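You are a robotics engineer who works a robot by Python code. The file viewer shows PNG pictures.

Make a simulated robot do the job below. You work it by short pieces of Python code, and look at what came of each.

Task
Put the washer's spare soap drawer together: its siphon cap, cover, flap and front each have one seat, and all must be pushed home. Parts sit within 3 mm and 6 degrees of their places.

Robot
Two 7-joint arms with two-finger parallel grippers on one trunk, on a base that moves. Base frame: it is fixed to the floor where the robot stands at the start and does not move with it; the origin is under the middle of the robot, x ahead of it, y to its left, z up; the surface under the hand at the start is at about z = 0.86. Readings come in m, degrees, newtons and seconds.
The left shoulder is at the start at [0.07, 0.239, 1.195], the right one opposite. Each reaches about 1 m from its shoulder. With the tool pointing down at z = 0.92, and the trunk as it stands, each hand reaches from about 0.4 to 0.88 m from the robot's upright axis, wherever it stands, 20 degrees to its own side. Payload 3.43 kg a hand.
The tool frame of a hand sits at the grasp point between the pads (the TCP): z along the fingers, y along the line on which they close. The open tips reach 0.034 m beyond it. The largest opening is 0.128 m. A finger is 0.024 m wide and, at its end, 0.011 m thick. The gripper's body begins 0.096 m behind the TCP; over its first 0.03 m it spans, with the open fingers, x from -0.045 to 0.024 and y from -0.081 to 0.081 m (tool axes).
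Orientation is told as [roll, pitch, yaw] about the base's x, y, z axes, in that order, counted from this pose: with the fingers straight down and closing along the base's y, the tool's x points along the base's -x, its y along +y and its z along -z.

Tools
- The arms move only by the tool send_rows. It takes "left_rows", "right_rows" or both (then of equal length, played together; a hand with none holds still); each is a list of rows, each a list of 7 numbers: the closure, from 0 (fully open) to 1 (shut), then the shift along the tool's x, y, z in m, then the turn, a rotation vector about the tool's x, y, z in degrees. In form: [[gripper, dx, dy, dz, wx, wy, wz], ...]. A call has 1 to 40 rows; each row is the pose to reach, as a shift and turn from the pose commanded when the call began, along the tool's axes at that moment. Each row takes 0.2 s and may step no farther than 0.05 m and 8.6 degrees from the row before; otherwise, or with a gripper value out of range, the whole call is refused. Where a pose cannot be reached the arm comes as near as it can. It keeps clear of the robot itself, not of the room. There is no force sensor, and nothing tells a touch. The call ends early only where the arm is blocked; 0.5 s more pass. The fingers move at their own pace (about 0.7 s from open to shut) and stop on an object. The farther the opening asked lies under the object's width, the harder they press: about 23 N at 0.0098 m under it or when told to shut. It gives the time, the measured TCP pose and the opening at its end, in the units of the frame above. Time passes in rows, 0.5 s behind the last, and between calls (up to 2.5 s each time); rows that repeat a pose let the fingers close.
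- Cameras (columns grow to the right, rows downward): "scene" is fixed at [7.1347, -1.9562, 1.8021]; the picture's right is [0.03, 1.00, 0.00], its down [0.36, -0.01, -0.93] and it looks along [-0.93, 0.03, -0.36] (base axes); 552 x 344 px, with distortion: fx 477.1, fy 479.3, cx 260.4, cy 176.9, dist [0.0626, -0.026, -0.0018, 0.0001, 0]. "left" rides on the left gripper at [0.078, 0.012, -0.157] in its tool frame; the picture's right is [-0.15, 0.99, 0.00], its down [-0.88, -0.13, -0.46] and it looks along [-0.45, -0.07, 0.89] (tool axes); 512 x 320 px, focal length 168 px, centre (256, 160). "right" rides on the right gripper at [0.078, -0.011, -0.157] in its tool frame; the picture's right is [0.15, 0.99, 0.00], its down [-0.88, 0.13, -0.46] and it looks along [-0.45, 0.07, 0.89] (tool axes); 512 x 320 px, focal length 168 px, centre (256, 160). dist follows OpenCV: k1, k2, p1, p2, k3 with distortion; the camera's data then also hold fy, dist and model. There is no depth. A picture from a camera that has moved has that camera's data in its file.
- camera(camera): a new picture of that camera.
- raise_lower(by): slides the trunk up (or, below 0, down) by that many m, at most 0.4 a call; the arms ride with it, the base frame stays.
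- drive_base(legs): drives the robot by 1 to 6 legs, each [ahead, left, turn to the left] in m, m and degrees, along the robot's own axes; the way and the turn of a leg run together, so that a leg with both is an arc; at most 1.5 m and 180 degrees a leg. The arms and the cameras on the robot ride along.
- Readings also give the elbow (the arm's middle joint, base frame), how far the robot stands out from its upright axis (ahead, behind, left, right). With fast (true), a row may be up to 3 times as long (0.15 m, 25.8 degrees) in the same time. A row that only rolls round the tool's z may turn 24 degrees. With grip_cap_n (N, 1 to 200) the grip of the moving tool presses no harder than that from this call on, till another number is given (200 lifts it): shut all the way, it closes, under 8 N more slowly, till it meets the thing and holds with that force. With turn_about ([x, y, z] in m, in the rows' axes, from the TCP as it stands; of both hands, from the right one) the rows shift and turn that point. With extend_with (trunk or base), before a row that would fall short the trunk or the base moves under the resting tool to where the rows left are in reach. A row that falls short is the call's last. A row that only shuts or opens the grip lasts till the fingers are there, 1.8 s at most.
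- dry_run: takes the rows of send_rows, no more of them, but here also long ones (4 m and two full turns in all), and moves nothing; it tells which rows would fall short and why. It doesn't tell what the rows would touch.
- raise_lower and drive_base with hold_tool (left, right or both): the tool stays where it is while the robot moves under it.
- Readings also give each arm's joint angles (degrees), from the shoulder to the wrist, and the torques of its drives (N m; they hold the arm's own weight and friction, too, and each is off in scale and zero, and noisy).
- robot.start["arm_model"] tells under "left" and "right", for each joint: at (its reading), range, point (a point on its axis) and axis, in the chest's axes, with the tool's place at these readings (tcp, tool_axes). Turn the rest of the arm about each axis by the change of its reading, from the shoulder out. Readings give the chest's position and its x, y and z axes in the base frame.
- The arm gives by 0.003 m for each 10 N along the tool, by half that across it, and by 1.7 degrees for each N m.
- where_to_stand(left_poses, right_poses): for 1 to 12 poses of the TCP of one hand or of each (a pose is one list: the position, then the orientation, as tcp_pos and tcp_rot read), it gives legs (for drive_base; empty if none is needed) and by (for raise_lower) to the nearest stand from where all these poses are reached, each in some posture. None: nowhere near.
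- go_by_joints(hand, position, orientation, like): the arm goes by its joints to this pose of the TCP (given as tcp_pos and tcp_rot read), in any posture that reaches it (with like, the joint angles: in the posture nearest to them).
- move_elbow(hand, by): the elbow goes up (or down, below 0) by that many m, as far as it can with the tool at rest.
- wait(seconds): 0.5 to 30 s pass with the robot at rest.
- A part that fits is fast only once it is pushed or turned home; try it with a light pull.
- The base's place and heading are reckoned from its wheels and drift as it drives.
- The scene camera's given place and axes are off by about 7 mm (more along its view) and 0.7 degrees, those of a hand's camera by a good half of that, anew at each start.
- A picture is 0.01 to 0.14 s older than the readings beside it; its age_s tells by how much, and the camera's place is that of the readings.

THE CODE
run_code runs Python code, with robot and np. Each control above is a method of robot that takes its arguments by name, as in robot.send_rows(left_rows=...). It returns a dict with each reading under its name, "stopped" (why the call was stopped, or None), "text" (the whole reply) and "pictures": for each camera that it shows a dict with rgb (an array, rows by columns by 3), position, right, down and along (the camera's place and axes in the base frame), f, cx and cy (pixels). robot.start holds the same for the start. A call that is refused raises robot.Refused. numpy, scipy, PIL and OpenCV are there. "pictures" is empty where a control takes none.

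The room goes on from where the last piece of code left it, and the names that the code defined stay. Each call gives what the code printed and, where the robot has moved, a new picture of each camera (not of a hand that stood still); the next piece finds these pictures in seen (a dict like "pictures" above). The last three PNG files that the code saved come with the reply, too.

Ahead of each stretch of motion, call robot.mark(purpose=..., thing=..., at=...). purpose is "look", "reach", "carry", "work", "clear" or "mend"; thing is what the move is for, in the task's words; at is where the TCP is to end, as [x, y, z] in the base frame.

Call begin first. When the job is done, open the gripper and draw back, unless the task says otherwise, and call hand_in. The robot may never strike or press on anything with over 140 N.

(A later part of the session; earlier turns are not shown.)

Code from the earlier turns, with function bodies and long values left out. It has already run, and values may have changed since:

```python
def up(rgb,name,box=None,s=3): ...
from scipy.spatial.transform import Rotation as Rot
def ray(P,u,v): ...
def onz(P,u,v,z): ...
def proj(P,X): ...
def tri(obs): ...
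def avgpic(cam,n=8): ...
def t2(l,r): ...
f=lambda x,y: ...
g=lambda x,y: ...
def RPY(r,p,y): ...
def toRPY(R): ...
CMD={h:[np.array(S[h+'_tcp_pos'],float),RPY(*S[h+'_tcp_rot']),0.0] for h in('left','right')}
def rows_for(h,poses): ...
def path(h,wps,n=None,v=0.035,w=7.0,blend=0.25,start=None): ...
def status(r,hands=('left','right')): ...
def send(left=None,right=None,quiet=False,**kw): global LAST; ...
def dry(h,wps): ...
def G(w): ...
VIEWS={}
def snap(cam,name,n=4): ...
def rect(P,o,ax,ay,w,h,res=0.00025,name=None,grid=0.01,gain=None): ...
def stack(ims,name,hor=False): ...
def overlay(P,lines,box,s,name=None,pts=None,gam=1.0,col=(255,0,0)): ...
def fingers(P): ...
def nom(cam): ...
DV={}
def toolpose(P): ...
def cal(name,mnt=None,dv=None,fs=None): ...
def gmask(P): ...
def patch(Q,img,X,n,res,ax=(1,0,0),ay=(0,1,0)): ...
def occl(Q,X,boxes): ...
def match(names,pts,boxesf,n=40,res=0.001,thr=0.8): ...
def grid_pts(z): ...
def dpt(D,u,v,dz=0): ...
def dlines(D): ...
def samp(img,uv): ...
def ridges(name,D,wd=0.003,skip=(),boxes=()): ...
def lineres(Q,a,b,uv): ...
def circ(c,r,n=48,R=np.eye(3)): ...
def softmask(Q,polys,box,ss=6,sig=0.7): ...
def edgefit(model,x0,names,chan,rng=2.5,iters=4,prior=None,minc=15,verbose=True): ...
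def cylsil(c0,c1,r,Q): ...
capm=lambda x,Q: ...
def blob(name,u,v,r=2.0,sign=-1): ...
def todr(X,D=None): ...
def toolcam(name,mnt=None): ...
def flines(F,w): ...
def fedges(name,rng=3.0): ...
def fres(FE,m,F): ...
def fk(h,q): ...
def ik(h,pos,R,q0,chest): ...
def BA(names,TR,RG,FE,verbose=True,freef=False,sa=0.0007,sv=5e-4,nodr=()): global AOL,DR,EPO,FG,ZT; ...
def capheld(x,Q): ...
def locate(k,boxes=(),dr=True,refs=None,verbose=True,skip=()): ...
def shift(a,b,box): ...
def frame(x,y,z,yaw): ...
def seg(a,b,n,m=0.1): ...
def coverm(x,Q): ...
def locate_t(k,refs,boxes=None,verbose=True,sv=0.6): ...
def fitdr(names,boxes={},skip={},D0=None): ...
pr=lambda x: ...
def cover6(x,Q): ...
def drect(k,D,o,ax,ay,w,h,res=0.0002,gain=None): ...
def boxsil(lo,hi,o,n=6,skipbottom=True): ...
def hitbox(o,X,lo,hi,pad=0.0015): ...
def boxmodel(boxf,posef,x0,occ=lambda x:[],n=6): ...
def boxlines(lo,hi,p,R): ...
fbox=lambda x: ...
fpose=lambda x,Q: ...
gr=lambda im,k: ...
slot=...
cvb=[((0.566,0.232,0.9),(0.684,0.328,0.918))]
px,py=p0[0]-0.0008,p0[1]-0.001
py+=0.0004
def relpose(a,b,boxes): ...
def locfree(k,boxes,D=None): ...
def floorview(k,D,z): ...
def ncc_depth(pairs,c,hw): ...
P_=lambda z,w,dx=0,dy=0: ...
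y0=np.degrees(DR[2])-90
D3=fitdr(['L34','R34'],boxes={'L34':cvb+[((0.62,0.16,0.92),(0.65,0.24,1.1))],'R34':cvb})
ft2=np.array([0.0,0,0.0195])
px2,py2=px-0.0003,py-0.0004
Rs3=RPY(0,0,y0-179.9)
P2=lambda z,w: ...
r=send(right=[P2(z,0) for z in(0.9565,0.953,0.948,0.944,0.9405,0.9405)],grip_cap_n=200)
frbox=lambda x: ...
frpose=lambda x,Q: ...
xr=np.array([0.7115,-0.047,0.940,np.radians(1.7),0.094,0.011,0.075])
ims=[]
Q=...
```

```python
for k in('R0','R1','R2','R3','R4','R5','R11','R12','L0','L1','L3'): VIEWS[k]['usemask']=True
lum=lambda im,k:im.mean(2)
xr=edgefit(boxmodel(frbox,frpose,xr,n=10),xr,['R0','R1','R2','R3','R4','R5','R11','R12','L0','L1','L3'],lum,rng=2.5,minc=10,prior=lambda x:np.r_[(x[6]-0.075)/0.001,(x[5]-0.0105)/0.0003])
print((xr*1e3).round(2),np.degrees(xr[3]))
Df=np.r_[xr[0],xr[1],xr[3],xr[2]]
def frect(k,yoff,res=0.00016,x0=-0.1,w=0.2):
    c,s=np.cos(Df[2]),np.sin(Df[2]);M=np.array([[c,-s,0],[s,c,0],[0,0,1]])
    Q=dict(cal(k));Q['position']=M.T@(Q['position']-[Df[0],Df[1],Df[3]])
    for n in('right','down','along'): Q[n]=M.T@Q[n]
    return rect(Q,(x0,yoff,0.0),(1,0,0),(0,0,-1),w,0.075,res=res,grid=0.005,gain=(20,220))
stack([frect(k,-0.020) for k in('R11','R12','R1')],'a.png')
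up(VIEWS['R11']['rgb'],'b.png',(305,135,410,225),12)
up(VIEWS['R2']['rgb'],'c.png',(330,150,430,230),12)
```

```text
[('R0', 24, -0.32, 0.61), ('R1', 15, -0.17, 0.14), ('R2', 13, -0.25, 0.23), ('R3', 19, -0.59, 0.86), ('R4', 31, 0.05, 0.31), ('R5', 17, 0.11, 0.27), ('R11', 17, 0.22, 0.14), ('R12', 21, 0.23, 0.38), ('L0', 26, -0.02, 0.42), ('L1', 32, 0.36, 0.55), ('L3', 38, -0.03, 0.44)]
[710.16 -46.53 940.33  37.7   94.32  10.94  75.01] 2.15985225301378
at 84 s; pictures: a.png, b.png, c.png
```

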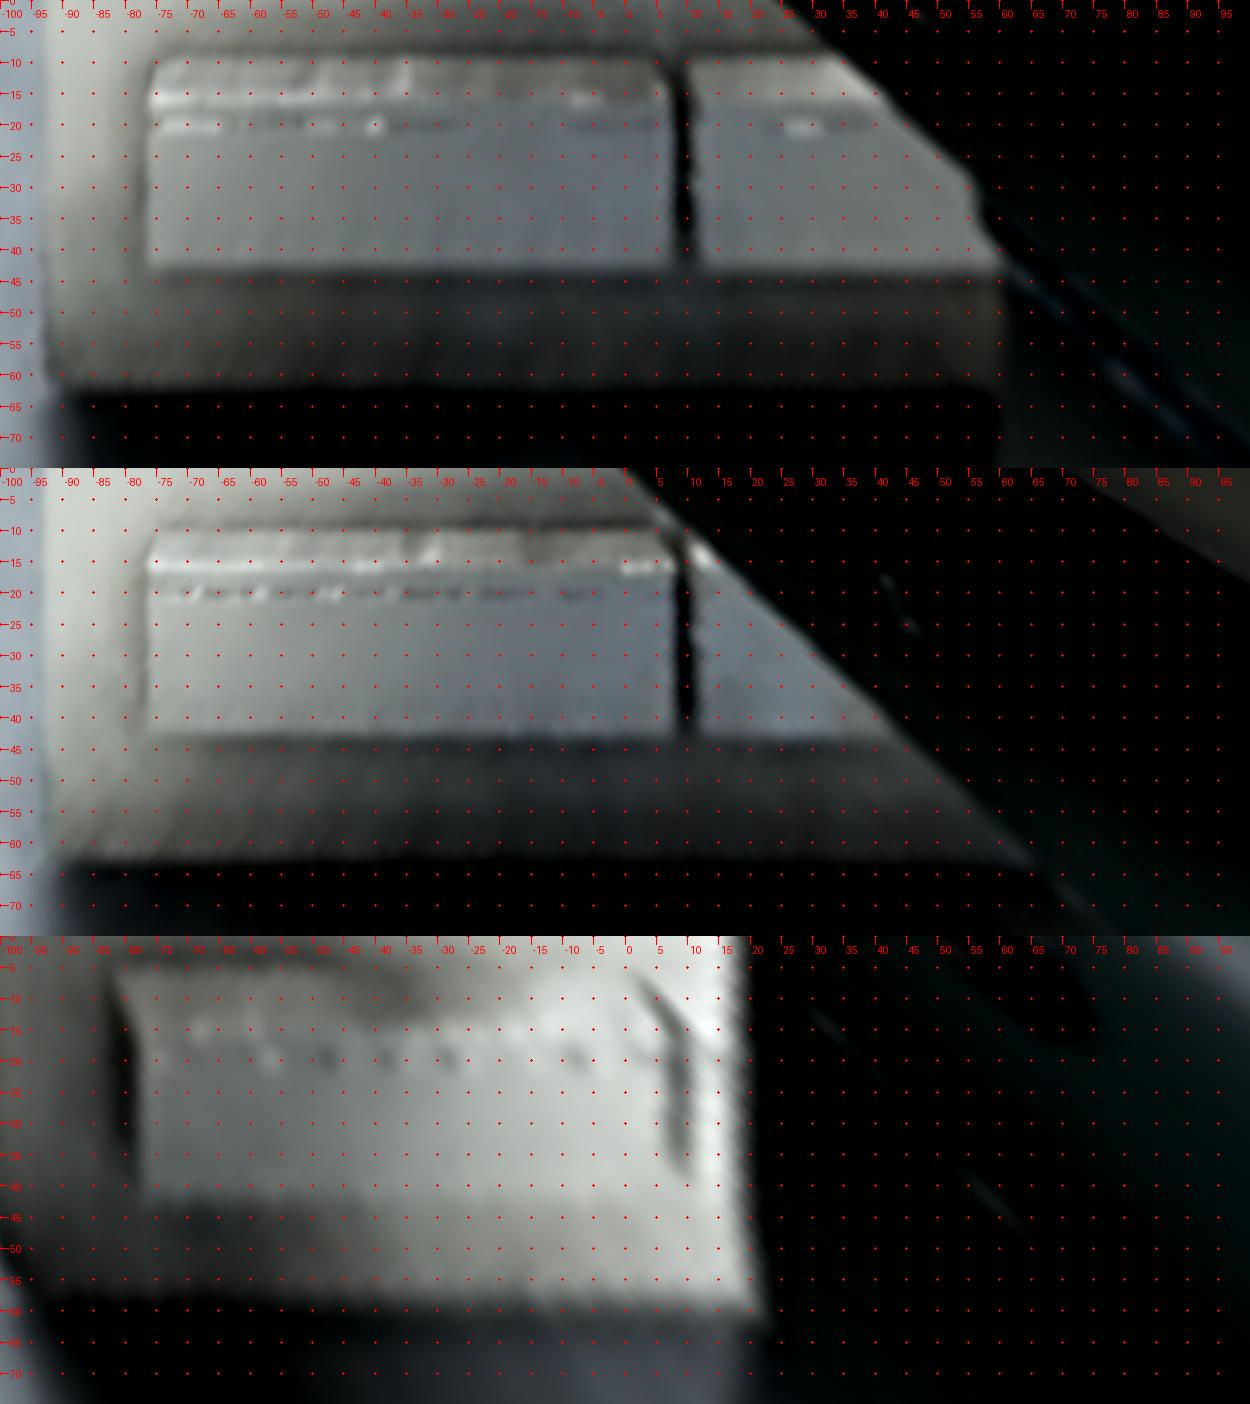

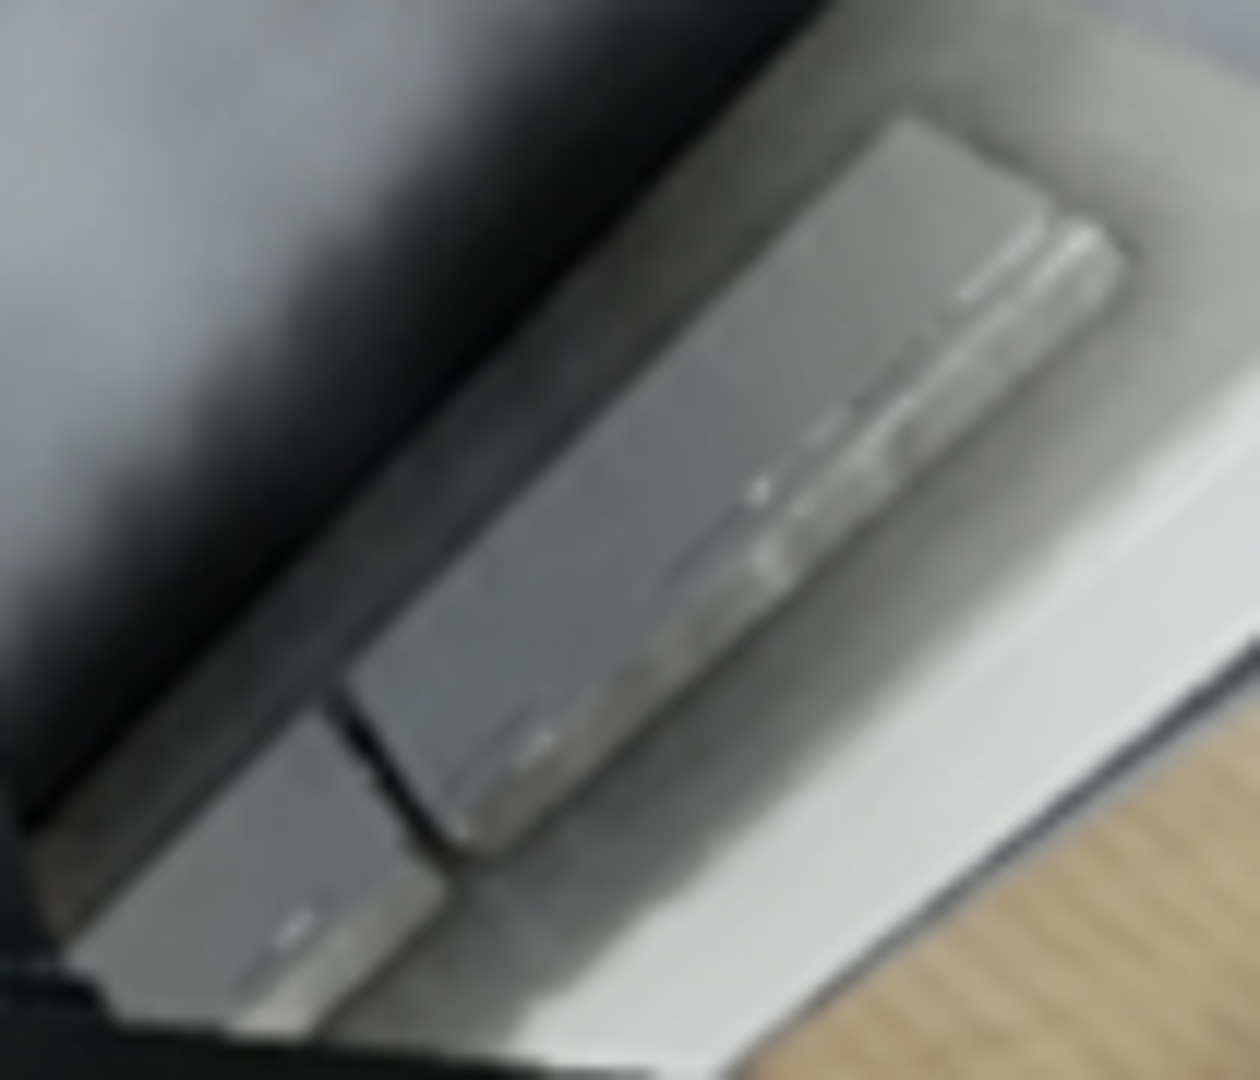

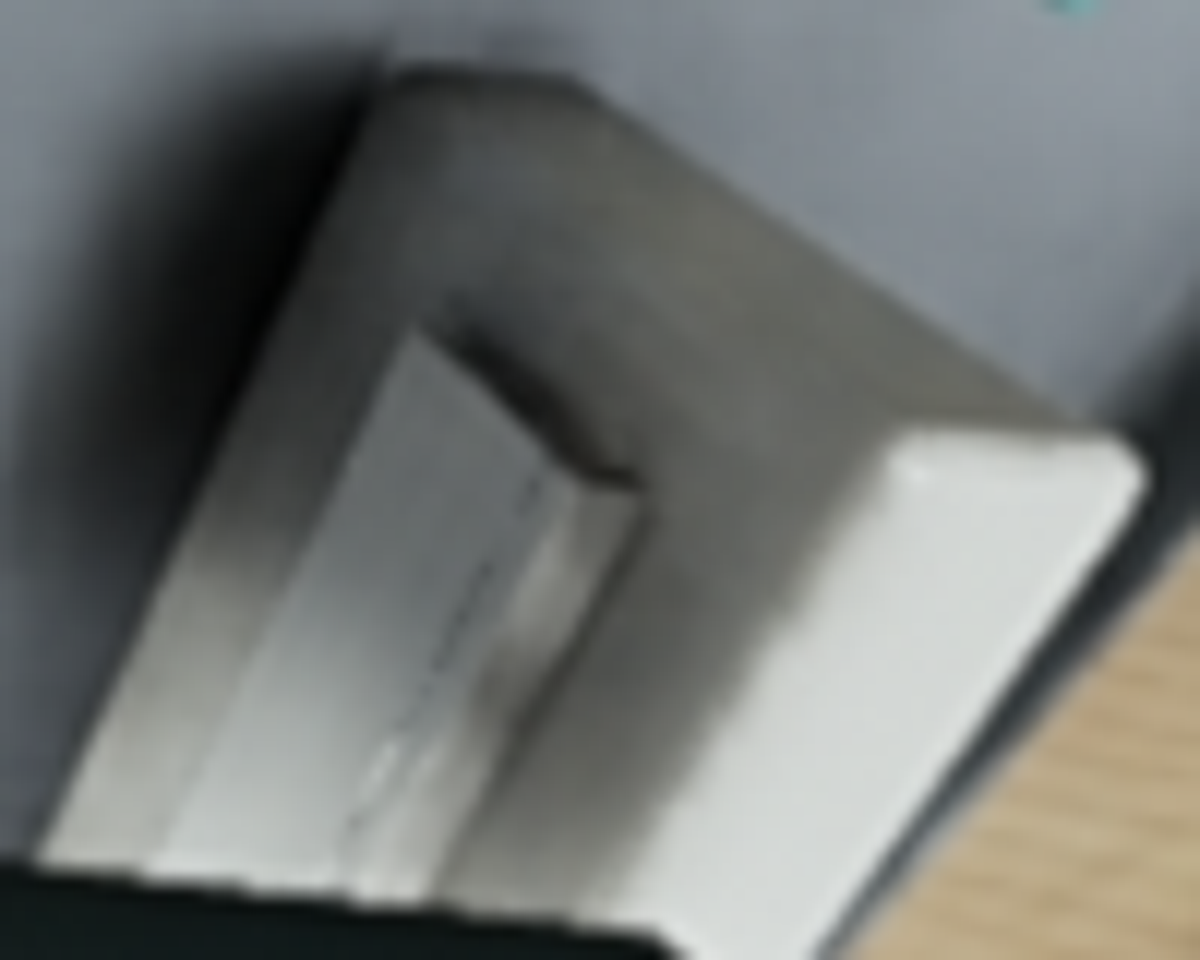

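```python
robot.mark(purpose='clear',thing='flap',at=[px2,py2,0.985])
r=send(right=[P2(0.946,0),P2(0.951,0),P2(0.951,0),P2(0.951,0.03),P2(0.951,0.03),P2(0.951,0.03),P2(0.965,0.03),P2(0.985,0.035)],quiet=True)
L39=snap('left','L39',3);R39=snap('right','R39',3)
fx,fy=xr[0]-0.0007,xr[1];fyaw=np.degrees(xr[3])
Rg=RPY(0,0,180+fyaw)
pr_=path('right',[((0.63,0.15,1.02),RPY(0,0,92),G(0.05)),((0.60,-0.29,1.03),RPY(0,0,150),0)],n=17)
pl=path('left',[((0.685,0.45,1.0),RPY(-8,0,20),G(0.045)),((0.695,0.25,1.02),RPY(0,0,90),G(0.045)),((0.708,-0.02,1.015),RPY(0,0,172),G(0.045)),((fx,fy,0.985),Rg,G(0.045))],n=28)
prr=pr_+[pr_[-1]]*(len(pl)-len(pr_))
d=robot.dry_run(left_rows=rows_for('left',pl),right_rows=rows_for('right',prr));print(d['text'])
if 'every row is in reach' in d['text']:
    robot.mark(purpose='reach',thing='front',at=[fx,fy,0.96])
    r=send(left=pl,right=prr)
    L40=snap('left','L40');R40=snap('right','R40')
    up(L40['rgb'],'l.png',(130,20,390,220),5)
up(L39['rgb'],'l39.png',(20,40,220,220),5)
```

```text
left hand would fall short: row 27, 28 (row 27: joint 7 at its end (1 is at the shoulder); short by 0.008 m and 124.0 degrees; the last pose is in reach with the trunk moved by -0.1 m; with extend_with the robot looks for a place from which the rows are in reach)
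at 87 s; pictures: scene, right, l39.png
```

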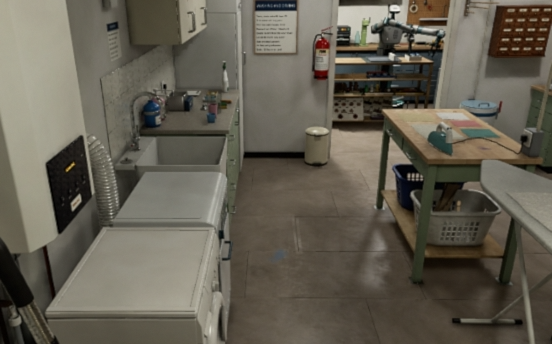

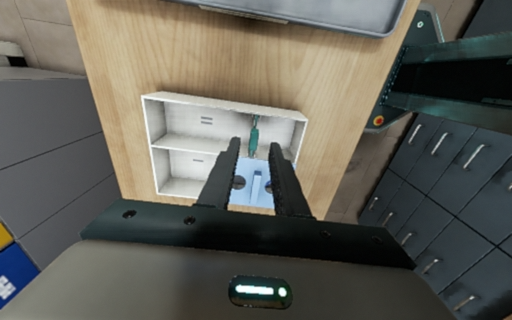

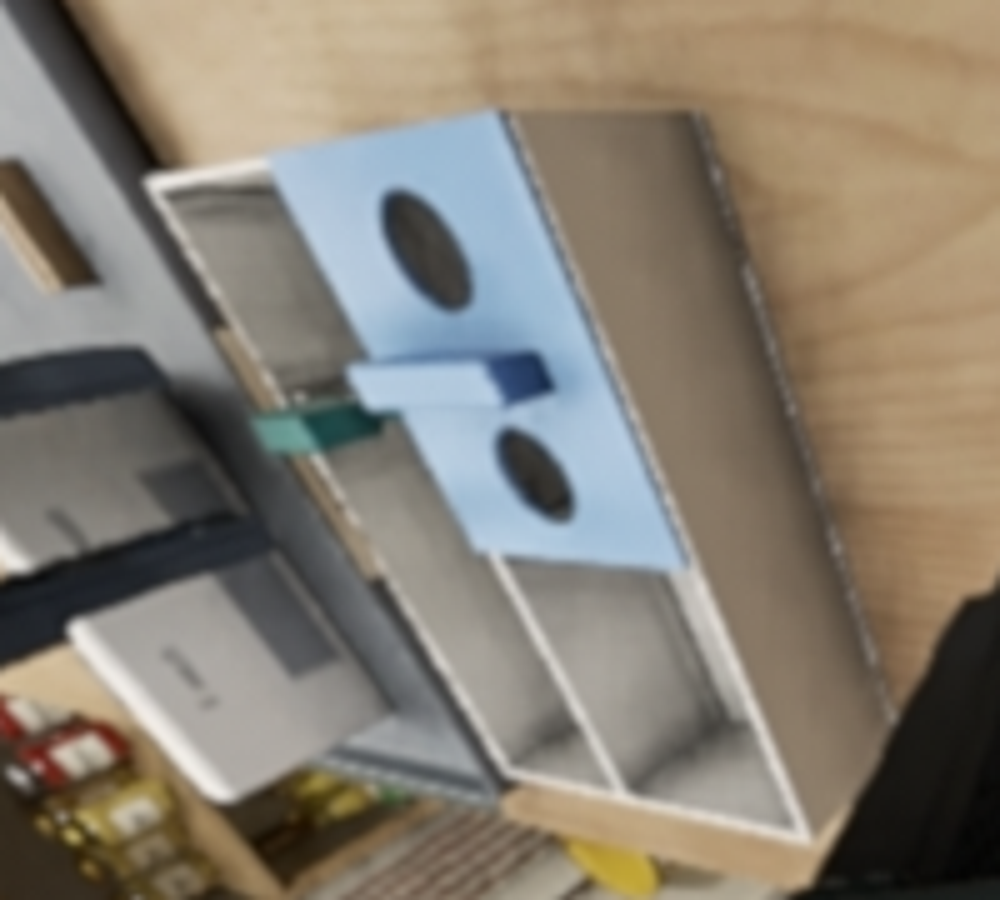

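```python
def rows_for(h,poses):
    p0,Rr,_=CMD[h]; out=[];prev=np.zeros(3)
    for p,R,g in poses:
        w=Rot.from_matrix(Rr.T@R).as_rotvec(degrees=True);n=np.linalg.norm(w)
        if n>90:
            w2=w*(n-360)/n
            if np.linalg.norm(w2-prev)<np.linalg.norm(w-prev): w=w2
        prev=w
        out.append([float(np.clip(g,0,1))]+list(map(float,Rr.T@(p-p0)))+list(map(float,w)))
    return out
d=robot.dry_run(left_rows=rows_for('left',pl),right_rows=rows_for('right',prr));print(d['text'])
if 'every row is in reach' in d['text']:
    robot.mark(purpose='reach',thing='front',at=[fx,fy,0.96])
    r=send(left=pl,right=prr)
    L40=snap('left','L40');R40=snap('right','R40')
    up(L40['rgb'],'l.png',(130,20,390,220),5)
```

```text
every row is in reach
left pos [ 0.7103 -0.0448  0.9861] rot [-0.2, -0.1, -177.7] w 0.0445 err mm [0.8 1.7 1.1] deg [0.2  0.11 0.14]
   q [90.1, -3.4, -86.2, 65.9, -91.7, 93.5, 71.5] tau [40.5, 2.29, 8.74, -2.5, -0.28, 0.16, 0.21]
right pos [ 0.5996 -0.2896  1.0307] rot [0.0, 0.0, 150.2] w 0.1267 err mm [-0.4  0.4  0.7] deg [0.  0.  0.2]
   q [117.5, 59.9, -115.8, 112.5, -78.4, 83.5, 78.7] tau [18.78, -8.52, 9.57, -0.99, 0.16, 0.31, 0.07]
t 93.3 stopped None base [0.0619, 0.0788, 0.2] chest [0.0659, 0.0752, 1.2019]
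at 93 s; pictures: scene, right, left, l.png
```

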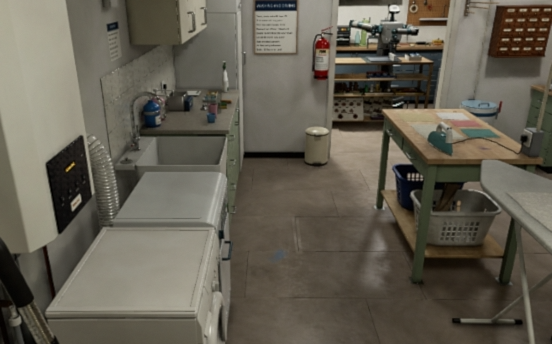

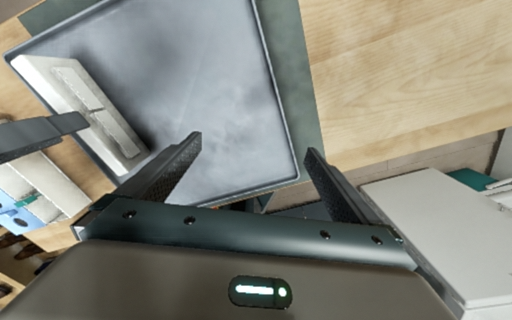

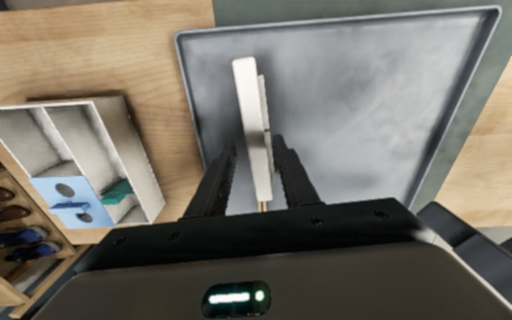

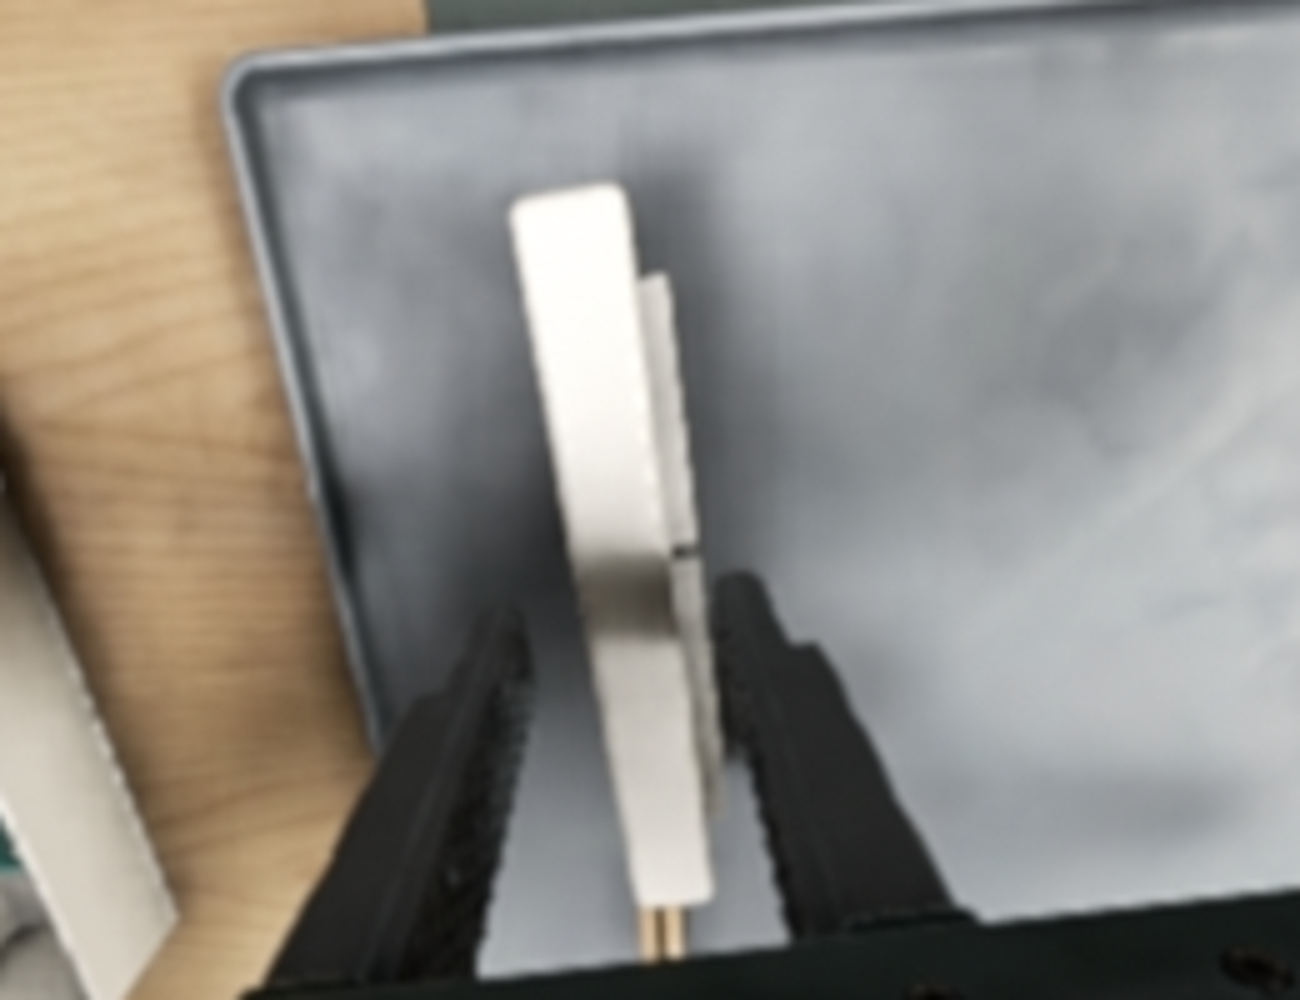

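```python
Q=locate_t('L40',['L0','L1','R0','R1','R3','R17']);locate_t('R40',['R0','R1','R3','R11'])
print('front top in tool',(Q['R'].T@(xr[:3]-Q['tcp'])*1e3).round(2))
zt=(Q['R'].T@(xr[:3]-Q['tcp']))[2]
T=toolcam('L40')
a=rect(T,(-0.11,-0.03,zt),(1,0,0),(0,1,0),0.22,0.065,res=0.00015,grid=0.005)
b=rect(T,(-0.11,-0.03,zt+0.016),(1,0,0),(0,1,0),0.22,0.065,res=0.00015,grid=0.005)
stack([a,b,frect('R40',-0.0195,res=0.00015,x0=-0.11,w=0.22)],'a.png')
```

```text
L40 n 16 dv [ 0.57  0.52 -0.23  0.35 -0.2   0.17] tcp [ 0.7113 -0.0445  0.9855] [  -0.22   -0.06 -177.75]
R40 n 57 dv [-0.19  1.   -0.74 -0.1   0.55  0.03] tcp [ 0.6007 -0.2886  1.0299] [  0.01   0.02 150.15]
front top in tool [-1.22  2.15 45.2 ]
at 93 s; pictures: a.png
```

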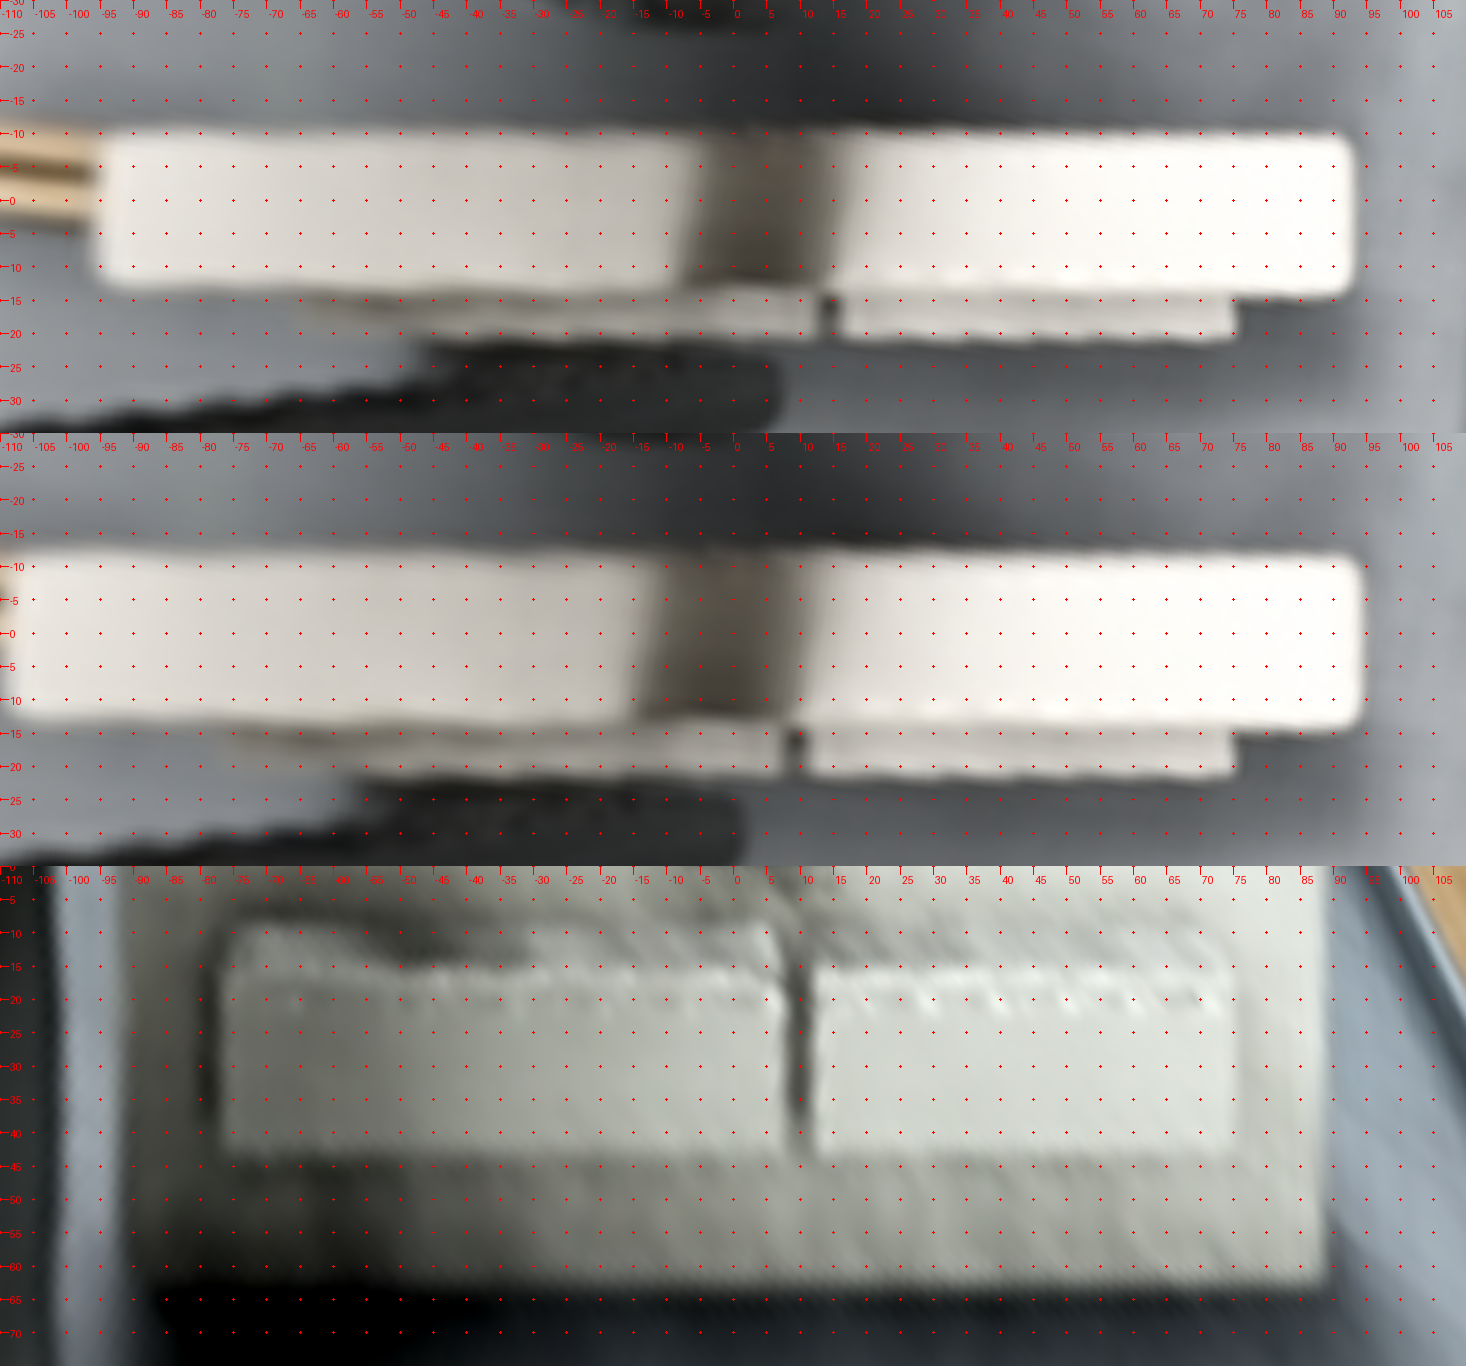

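```python
Rg2=RPY(0,0,180+fyaw-0.3)
p=np.array([fx-0.0011,fy-0.0018,0.9594])
r=send(left=path('left',[(p,Rg2,G(0.038))],n=3)+[(p,Rg2,G(0.038)),(p,Rg2,G(0.03)),(p,Rg2,1.0)])
L41=snap('left','L41');R41=snap('right','R41')
Q=locate_t('L41',['L0','L1','R0','R1','R3','R17','L40'])
print('front top in tool',(Q['R'].T@(xr[:3]-Q['tcp'])*1e3).round(2));zt=(Q['R'].T@(xr[:3]-Q['tcp']))[2]
T=toolcam('L41')
a=rect(T,(-0.11,-0.03,zt),(1,0,0),(0,1,0),0.22,0.065,res=0.00015,grid=0.005)
b=rect(T,(-0.11,-0.03,zt+0.016),(1,0,0),(0,1,0),0.22,0.065,res=0.00015,grid=0.005)
DV['R41']=DV['R40'].copy();VIEWS['R41']['tp']=VIEWS['R40']['tp']
stack([a,b,frect('R41',-0.0195,res=0.00015,x0=-0.11,w=0.22)],'a.png')
locate_t('L39',['L0','L1','L3','R4']);locate_t('R39',['L0','L1','R3','R4','R17','R34'])
flb=[((0.625,0.185,0.9),(0.642,0.215,0.935))]
D4=fitdr(['L39','R39'],boxes={'L39':cvb+flb+[((0.6,0.18,0.95),(0.67,0.22,1.1))],'R39':cvb+flb});fitdr(['L40'],boxes={'L40':cvb+flb})
```

```text
left pos [ 0.711  -0.0485  0.9607] rot [-0.3, -0.3, -178.0] w 0.0234 err mm [ 2.6 -0.2  1.3] deg [0.29 0.31 0.14]
   q [88.2, -3.7, -87.3, 65.5, -92.8, 91.9, 71.1] tau [40.8, 1.63, 8.26, -3.24, -0.34, 0.3, 0.24]
t 95.2 stopped None base [0.0619, 0.0788, 0.2] chest [0.0657, 0.075, 1.2019]
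L41 n 16 dv [-0.18  1.97 -0.38 -0.24 -0.03  0.2 ] tcp [ 0.7107 -0.0468  0.9599] [  -0.24   -0.34 -177.98]
front top in tool [-0.46 -0.19 19.62]
L39 n 12 dv [ 0.13  0.57 -0.35  0.5  -0.05  0.92] tcp [0.6805 0.4734 0.9274] [-20.09   0.2    0.08]
R39 n 39 dv [ 0.21  0.09 -1.   -0.32 -0.4  -0.26] tcp [0.6318 0.2001 0.985 ] [ 0.05 -0.09 87.  ]
['L39', 'R39'] drawer [675.48 241.89] -2.67 rms 0.54 81
['L40'] drawer [675.31 241.86] -2.86 rms 0.5 26
at 95 s; pictures: scene, left, a.png
```

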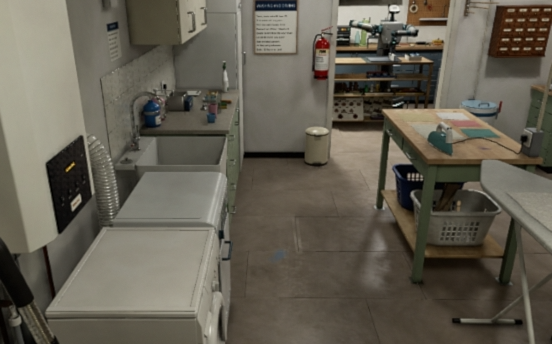

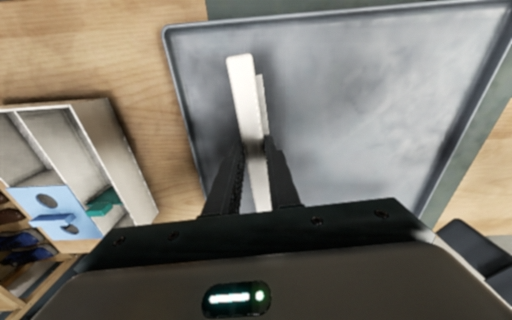

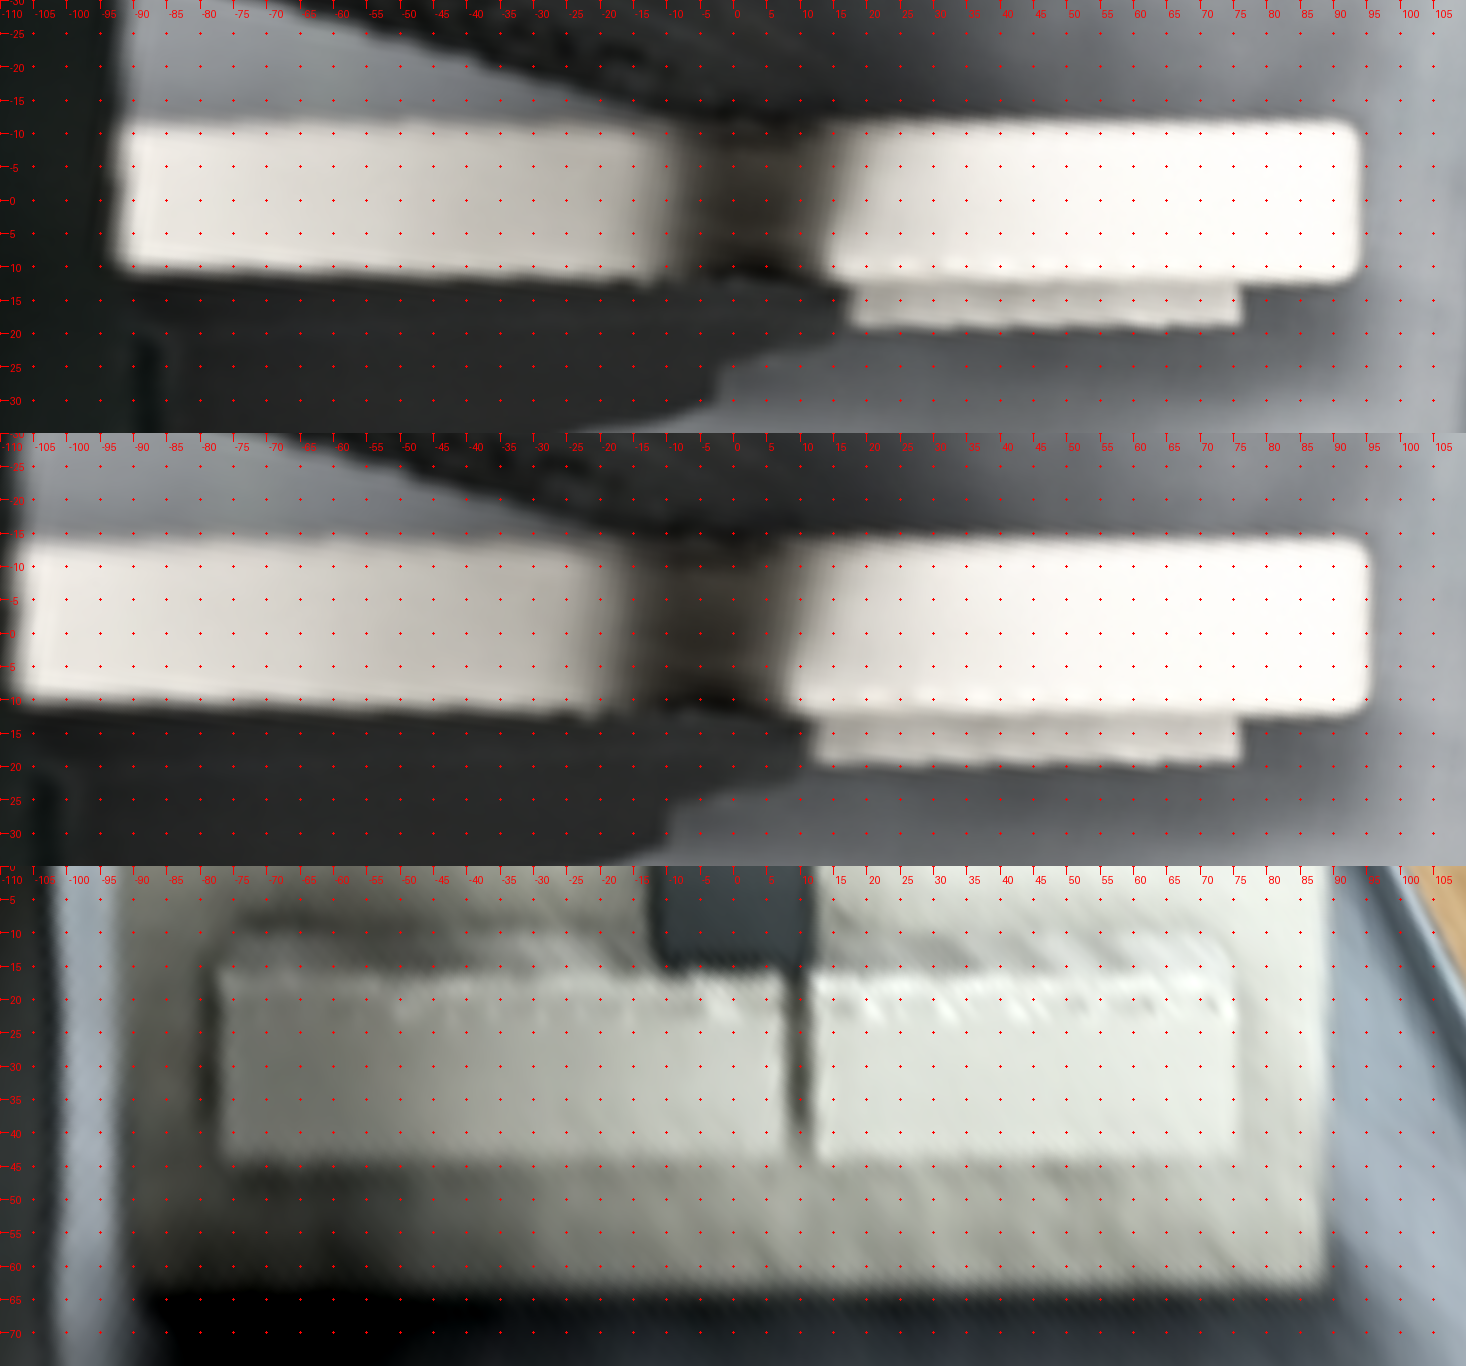

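```python
DR=D4.copy();dyaw=np.degrees(DR[2])
Rq=RPY(0,0,90+dyaw-0.1)
h1=dpt(DR,0.135,0);h2=dpt(DR,0.126,-0.0005)
wps=[((p[0],p[1],1.005),Rg2,1),((0.745,0.01,1.033),RPY(0,0,155),1),((0.80,0.17,1.033),RPY(0,0,100),1),((h1[0],h1[1],1.022),Rq,1),((h2[0],h2[1],0.985),Rq,1)]
pl=path('left',wps,v=0.025,w=6.5)
d=robot.dry_run(left_rows=rows_for('left',pl));print(d['text'],len(pl))
if 'every row is in reach' in d['text']:
    robot.mark(purpose='carry',thing='front',at=[h2[0],h2[1],0.985])
    r=send(left=pl)
    L42=snap('left','L42')
    up(L42['rgb'],'l.png',(190,20,450,220),5)
```

```text
every row is in reach 23
left pos [0.8018 0.2361 0.9847] rot [0.2, -0.1, 87.4] w 0.0234 err mm [ 0.5  0.6 -0.3] deg [0.11 0.2  0.17]
   q [89.7, 22.8, -85.7, 68.4, -91.8, 93.9, -47.2] tau [42.94, 2.59, 9.34, -2.87, -0.21, 0.11, 0.29]
t 100.3 stopped None base [0.0619, 0.0788, 0.2] chest [0.067, 0.0757, 1.2015]
at 100 s; pictures: scene, left, l.png
```

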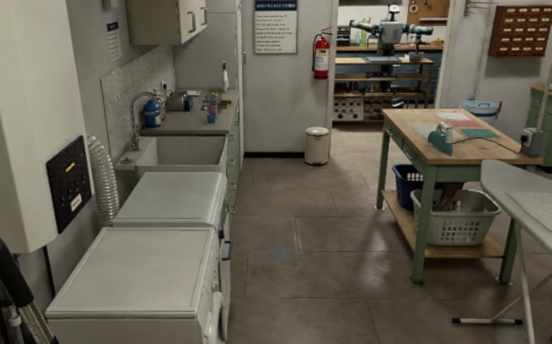

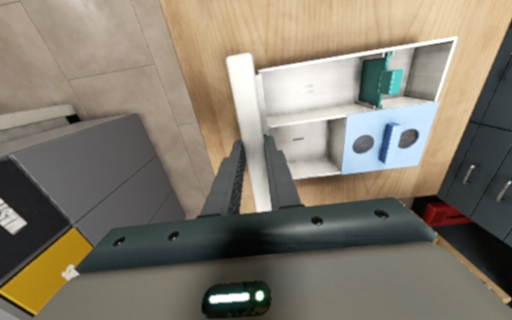

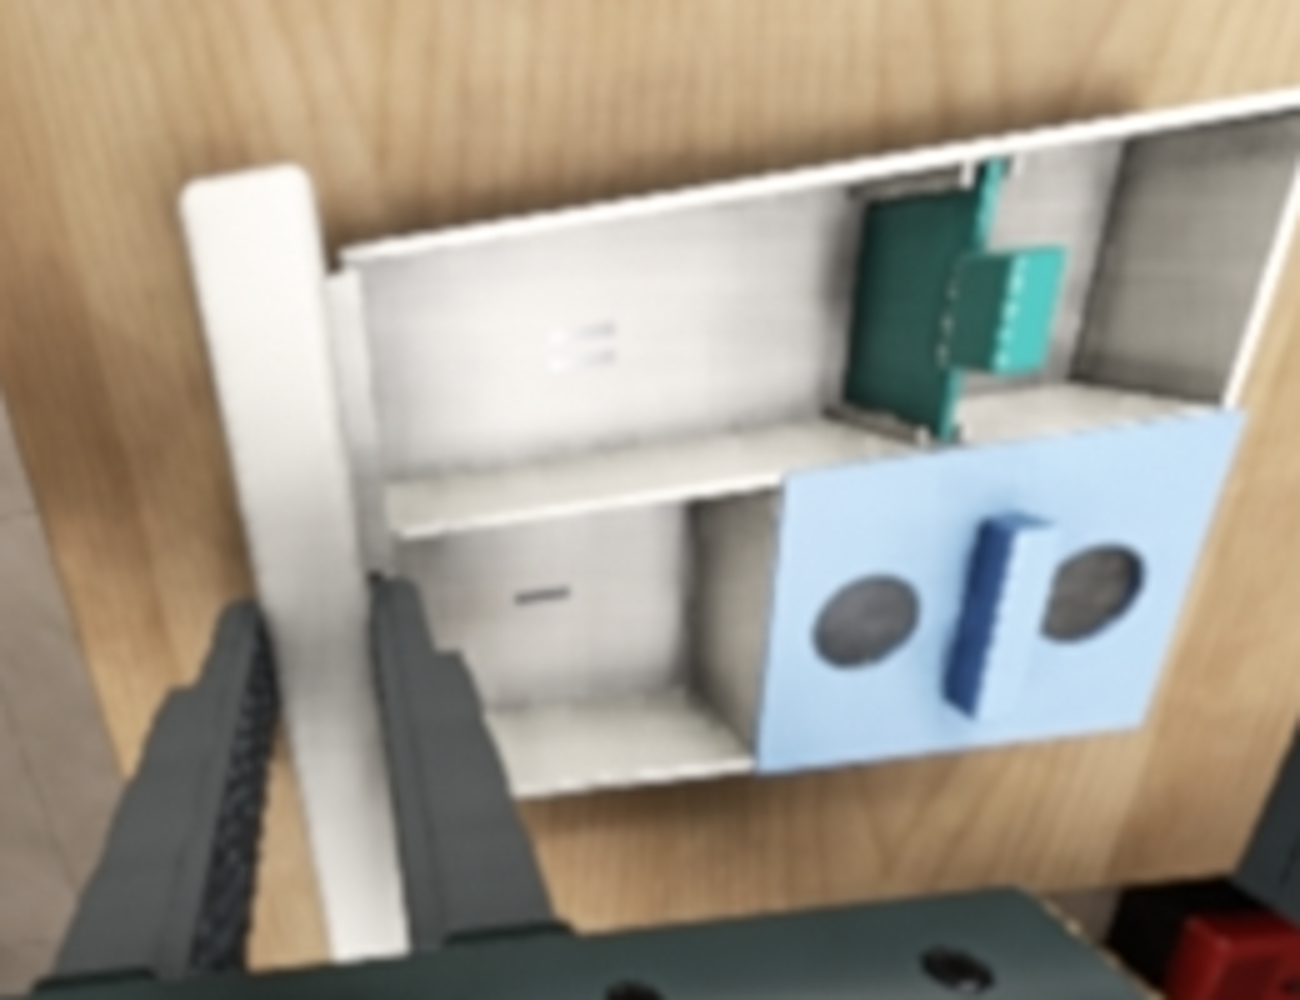

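```python
frb=[((0.782,0.13,0.90),(0.82,0.34,0.97))]
Qa=locate('L42',boxes=cvb+flb+frb,skip=('far',));print('hand (with prior)',todr(Qa['tcp'])*1e3,toRPY(Qa['R']).round(2))
Qb=locfree('L42',cvb+flb+frb);print('hand (free)',todr(Qb['tcp'])*1e3,toRPY(Qb['R']).round(2),'drawer yaw',dyaw)
T=toolcam('L42')
a=rect(T,(-0.11,-0.03,0.0196),(1,0,0),(0,1,0),0.22,0.065,res=0.00015,grid=0.005)
b=rect(T,(-0.11,-0.03,0.0356),(1,0,0),(0,1,0),0.22,0.065,res=0.00015,grid=0.005,gain=(120,255))
zr=Qa['tcp'][2]-DR[3]
c=rect(T,(-0.11,-0.03,zr),(1,0,0),(0,1,0),0.22,0.065,res=0.00015,grid=0.005,gain=(120,255))
stack([a,b,c],'a.png')
print(shift('L41','L42',(218,48,256,100)))
a=drect('L42',DR,(-0.0385,-0.085,0.025),(0,1,0),(0,0,-1),0.08,0.085,res=0.00015,gain=(0,220))
b=overlay(Qa,list(dlines(DR).values()),(240,25,470,190),4)
stack([a,b],'b.png',True)
```

```text
L42 dv [ 0.13  0.71 -0.09 -0.14 -0.1   0.8 ] {'near': 5, 'ym': 17, 'yp': 1, 'div': 7} tcp [0.8018 0.2366 0.9842] [ 0.25 -0.05 87.38]
hand (with prior) [126.38888812   0.5782302   69.37207298] [ 0.25 -0.05 87.38]
hand (free) [125.43205096   1.2434052   68.33933096] [ 0.29  0.03 87.61] drawer yaw -2.67248518784305
(0.93, array([-0.13, -0.77]))
at 100 s; pictures: a.png, b.png
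```

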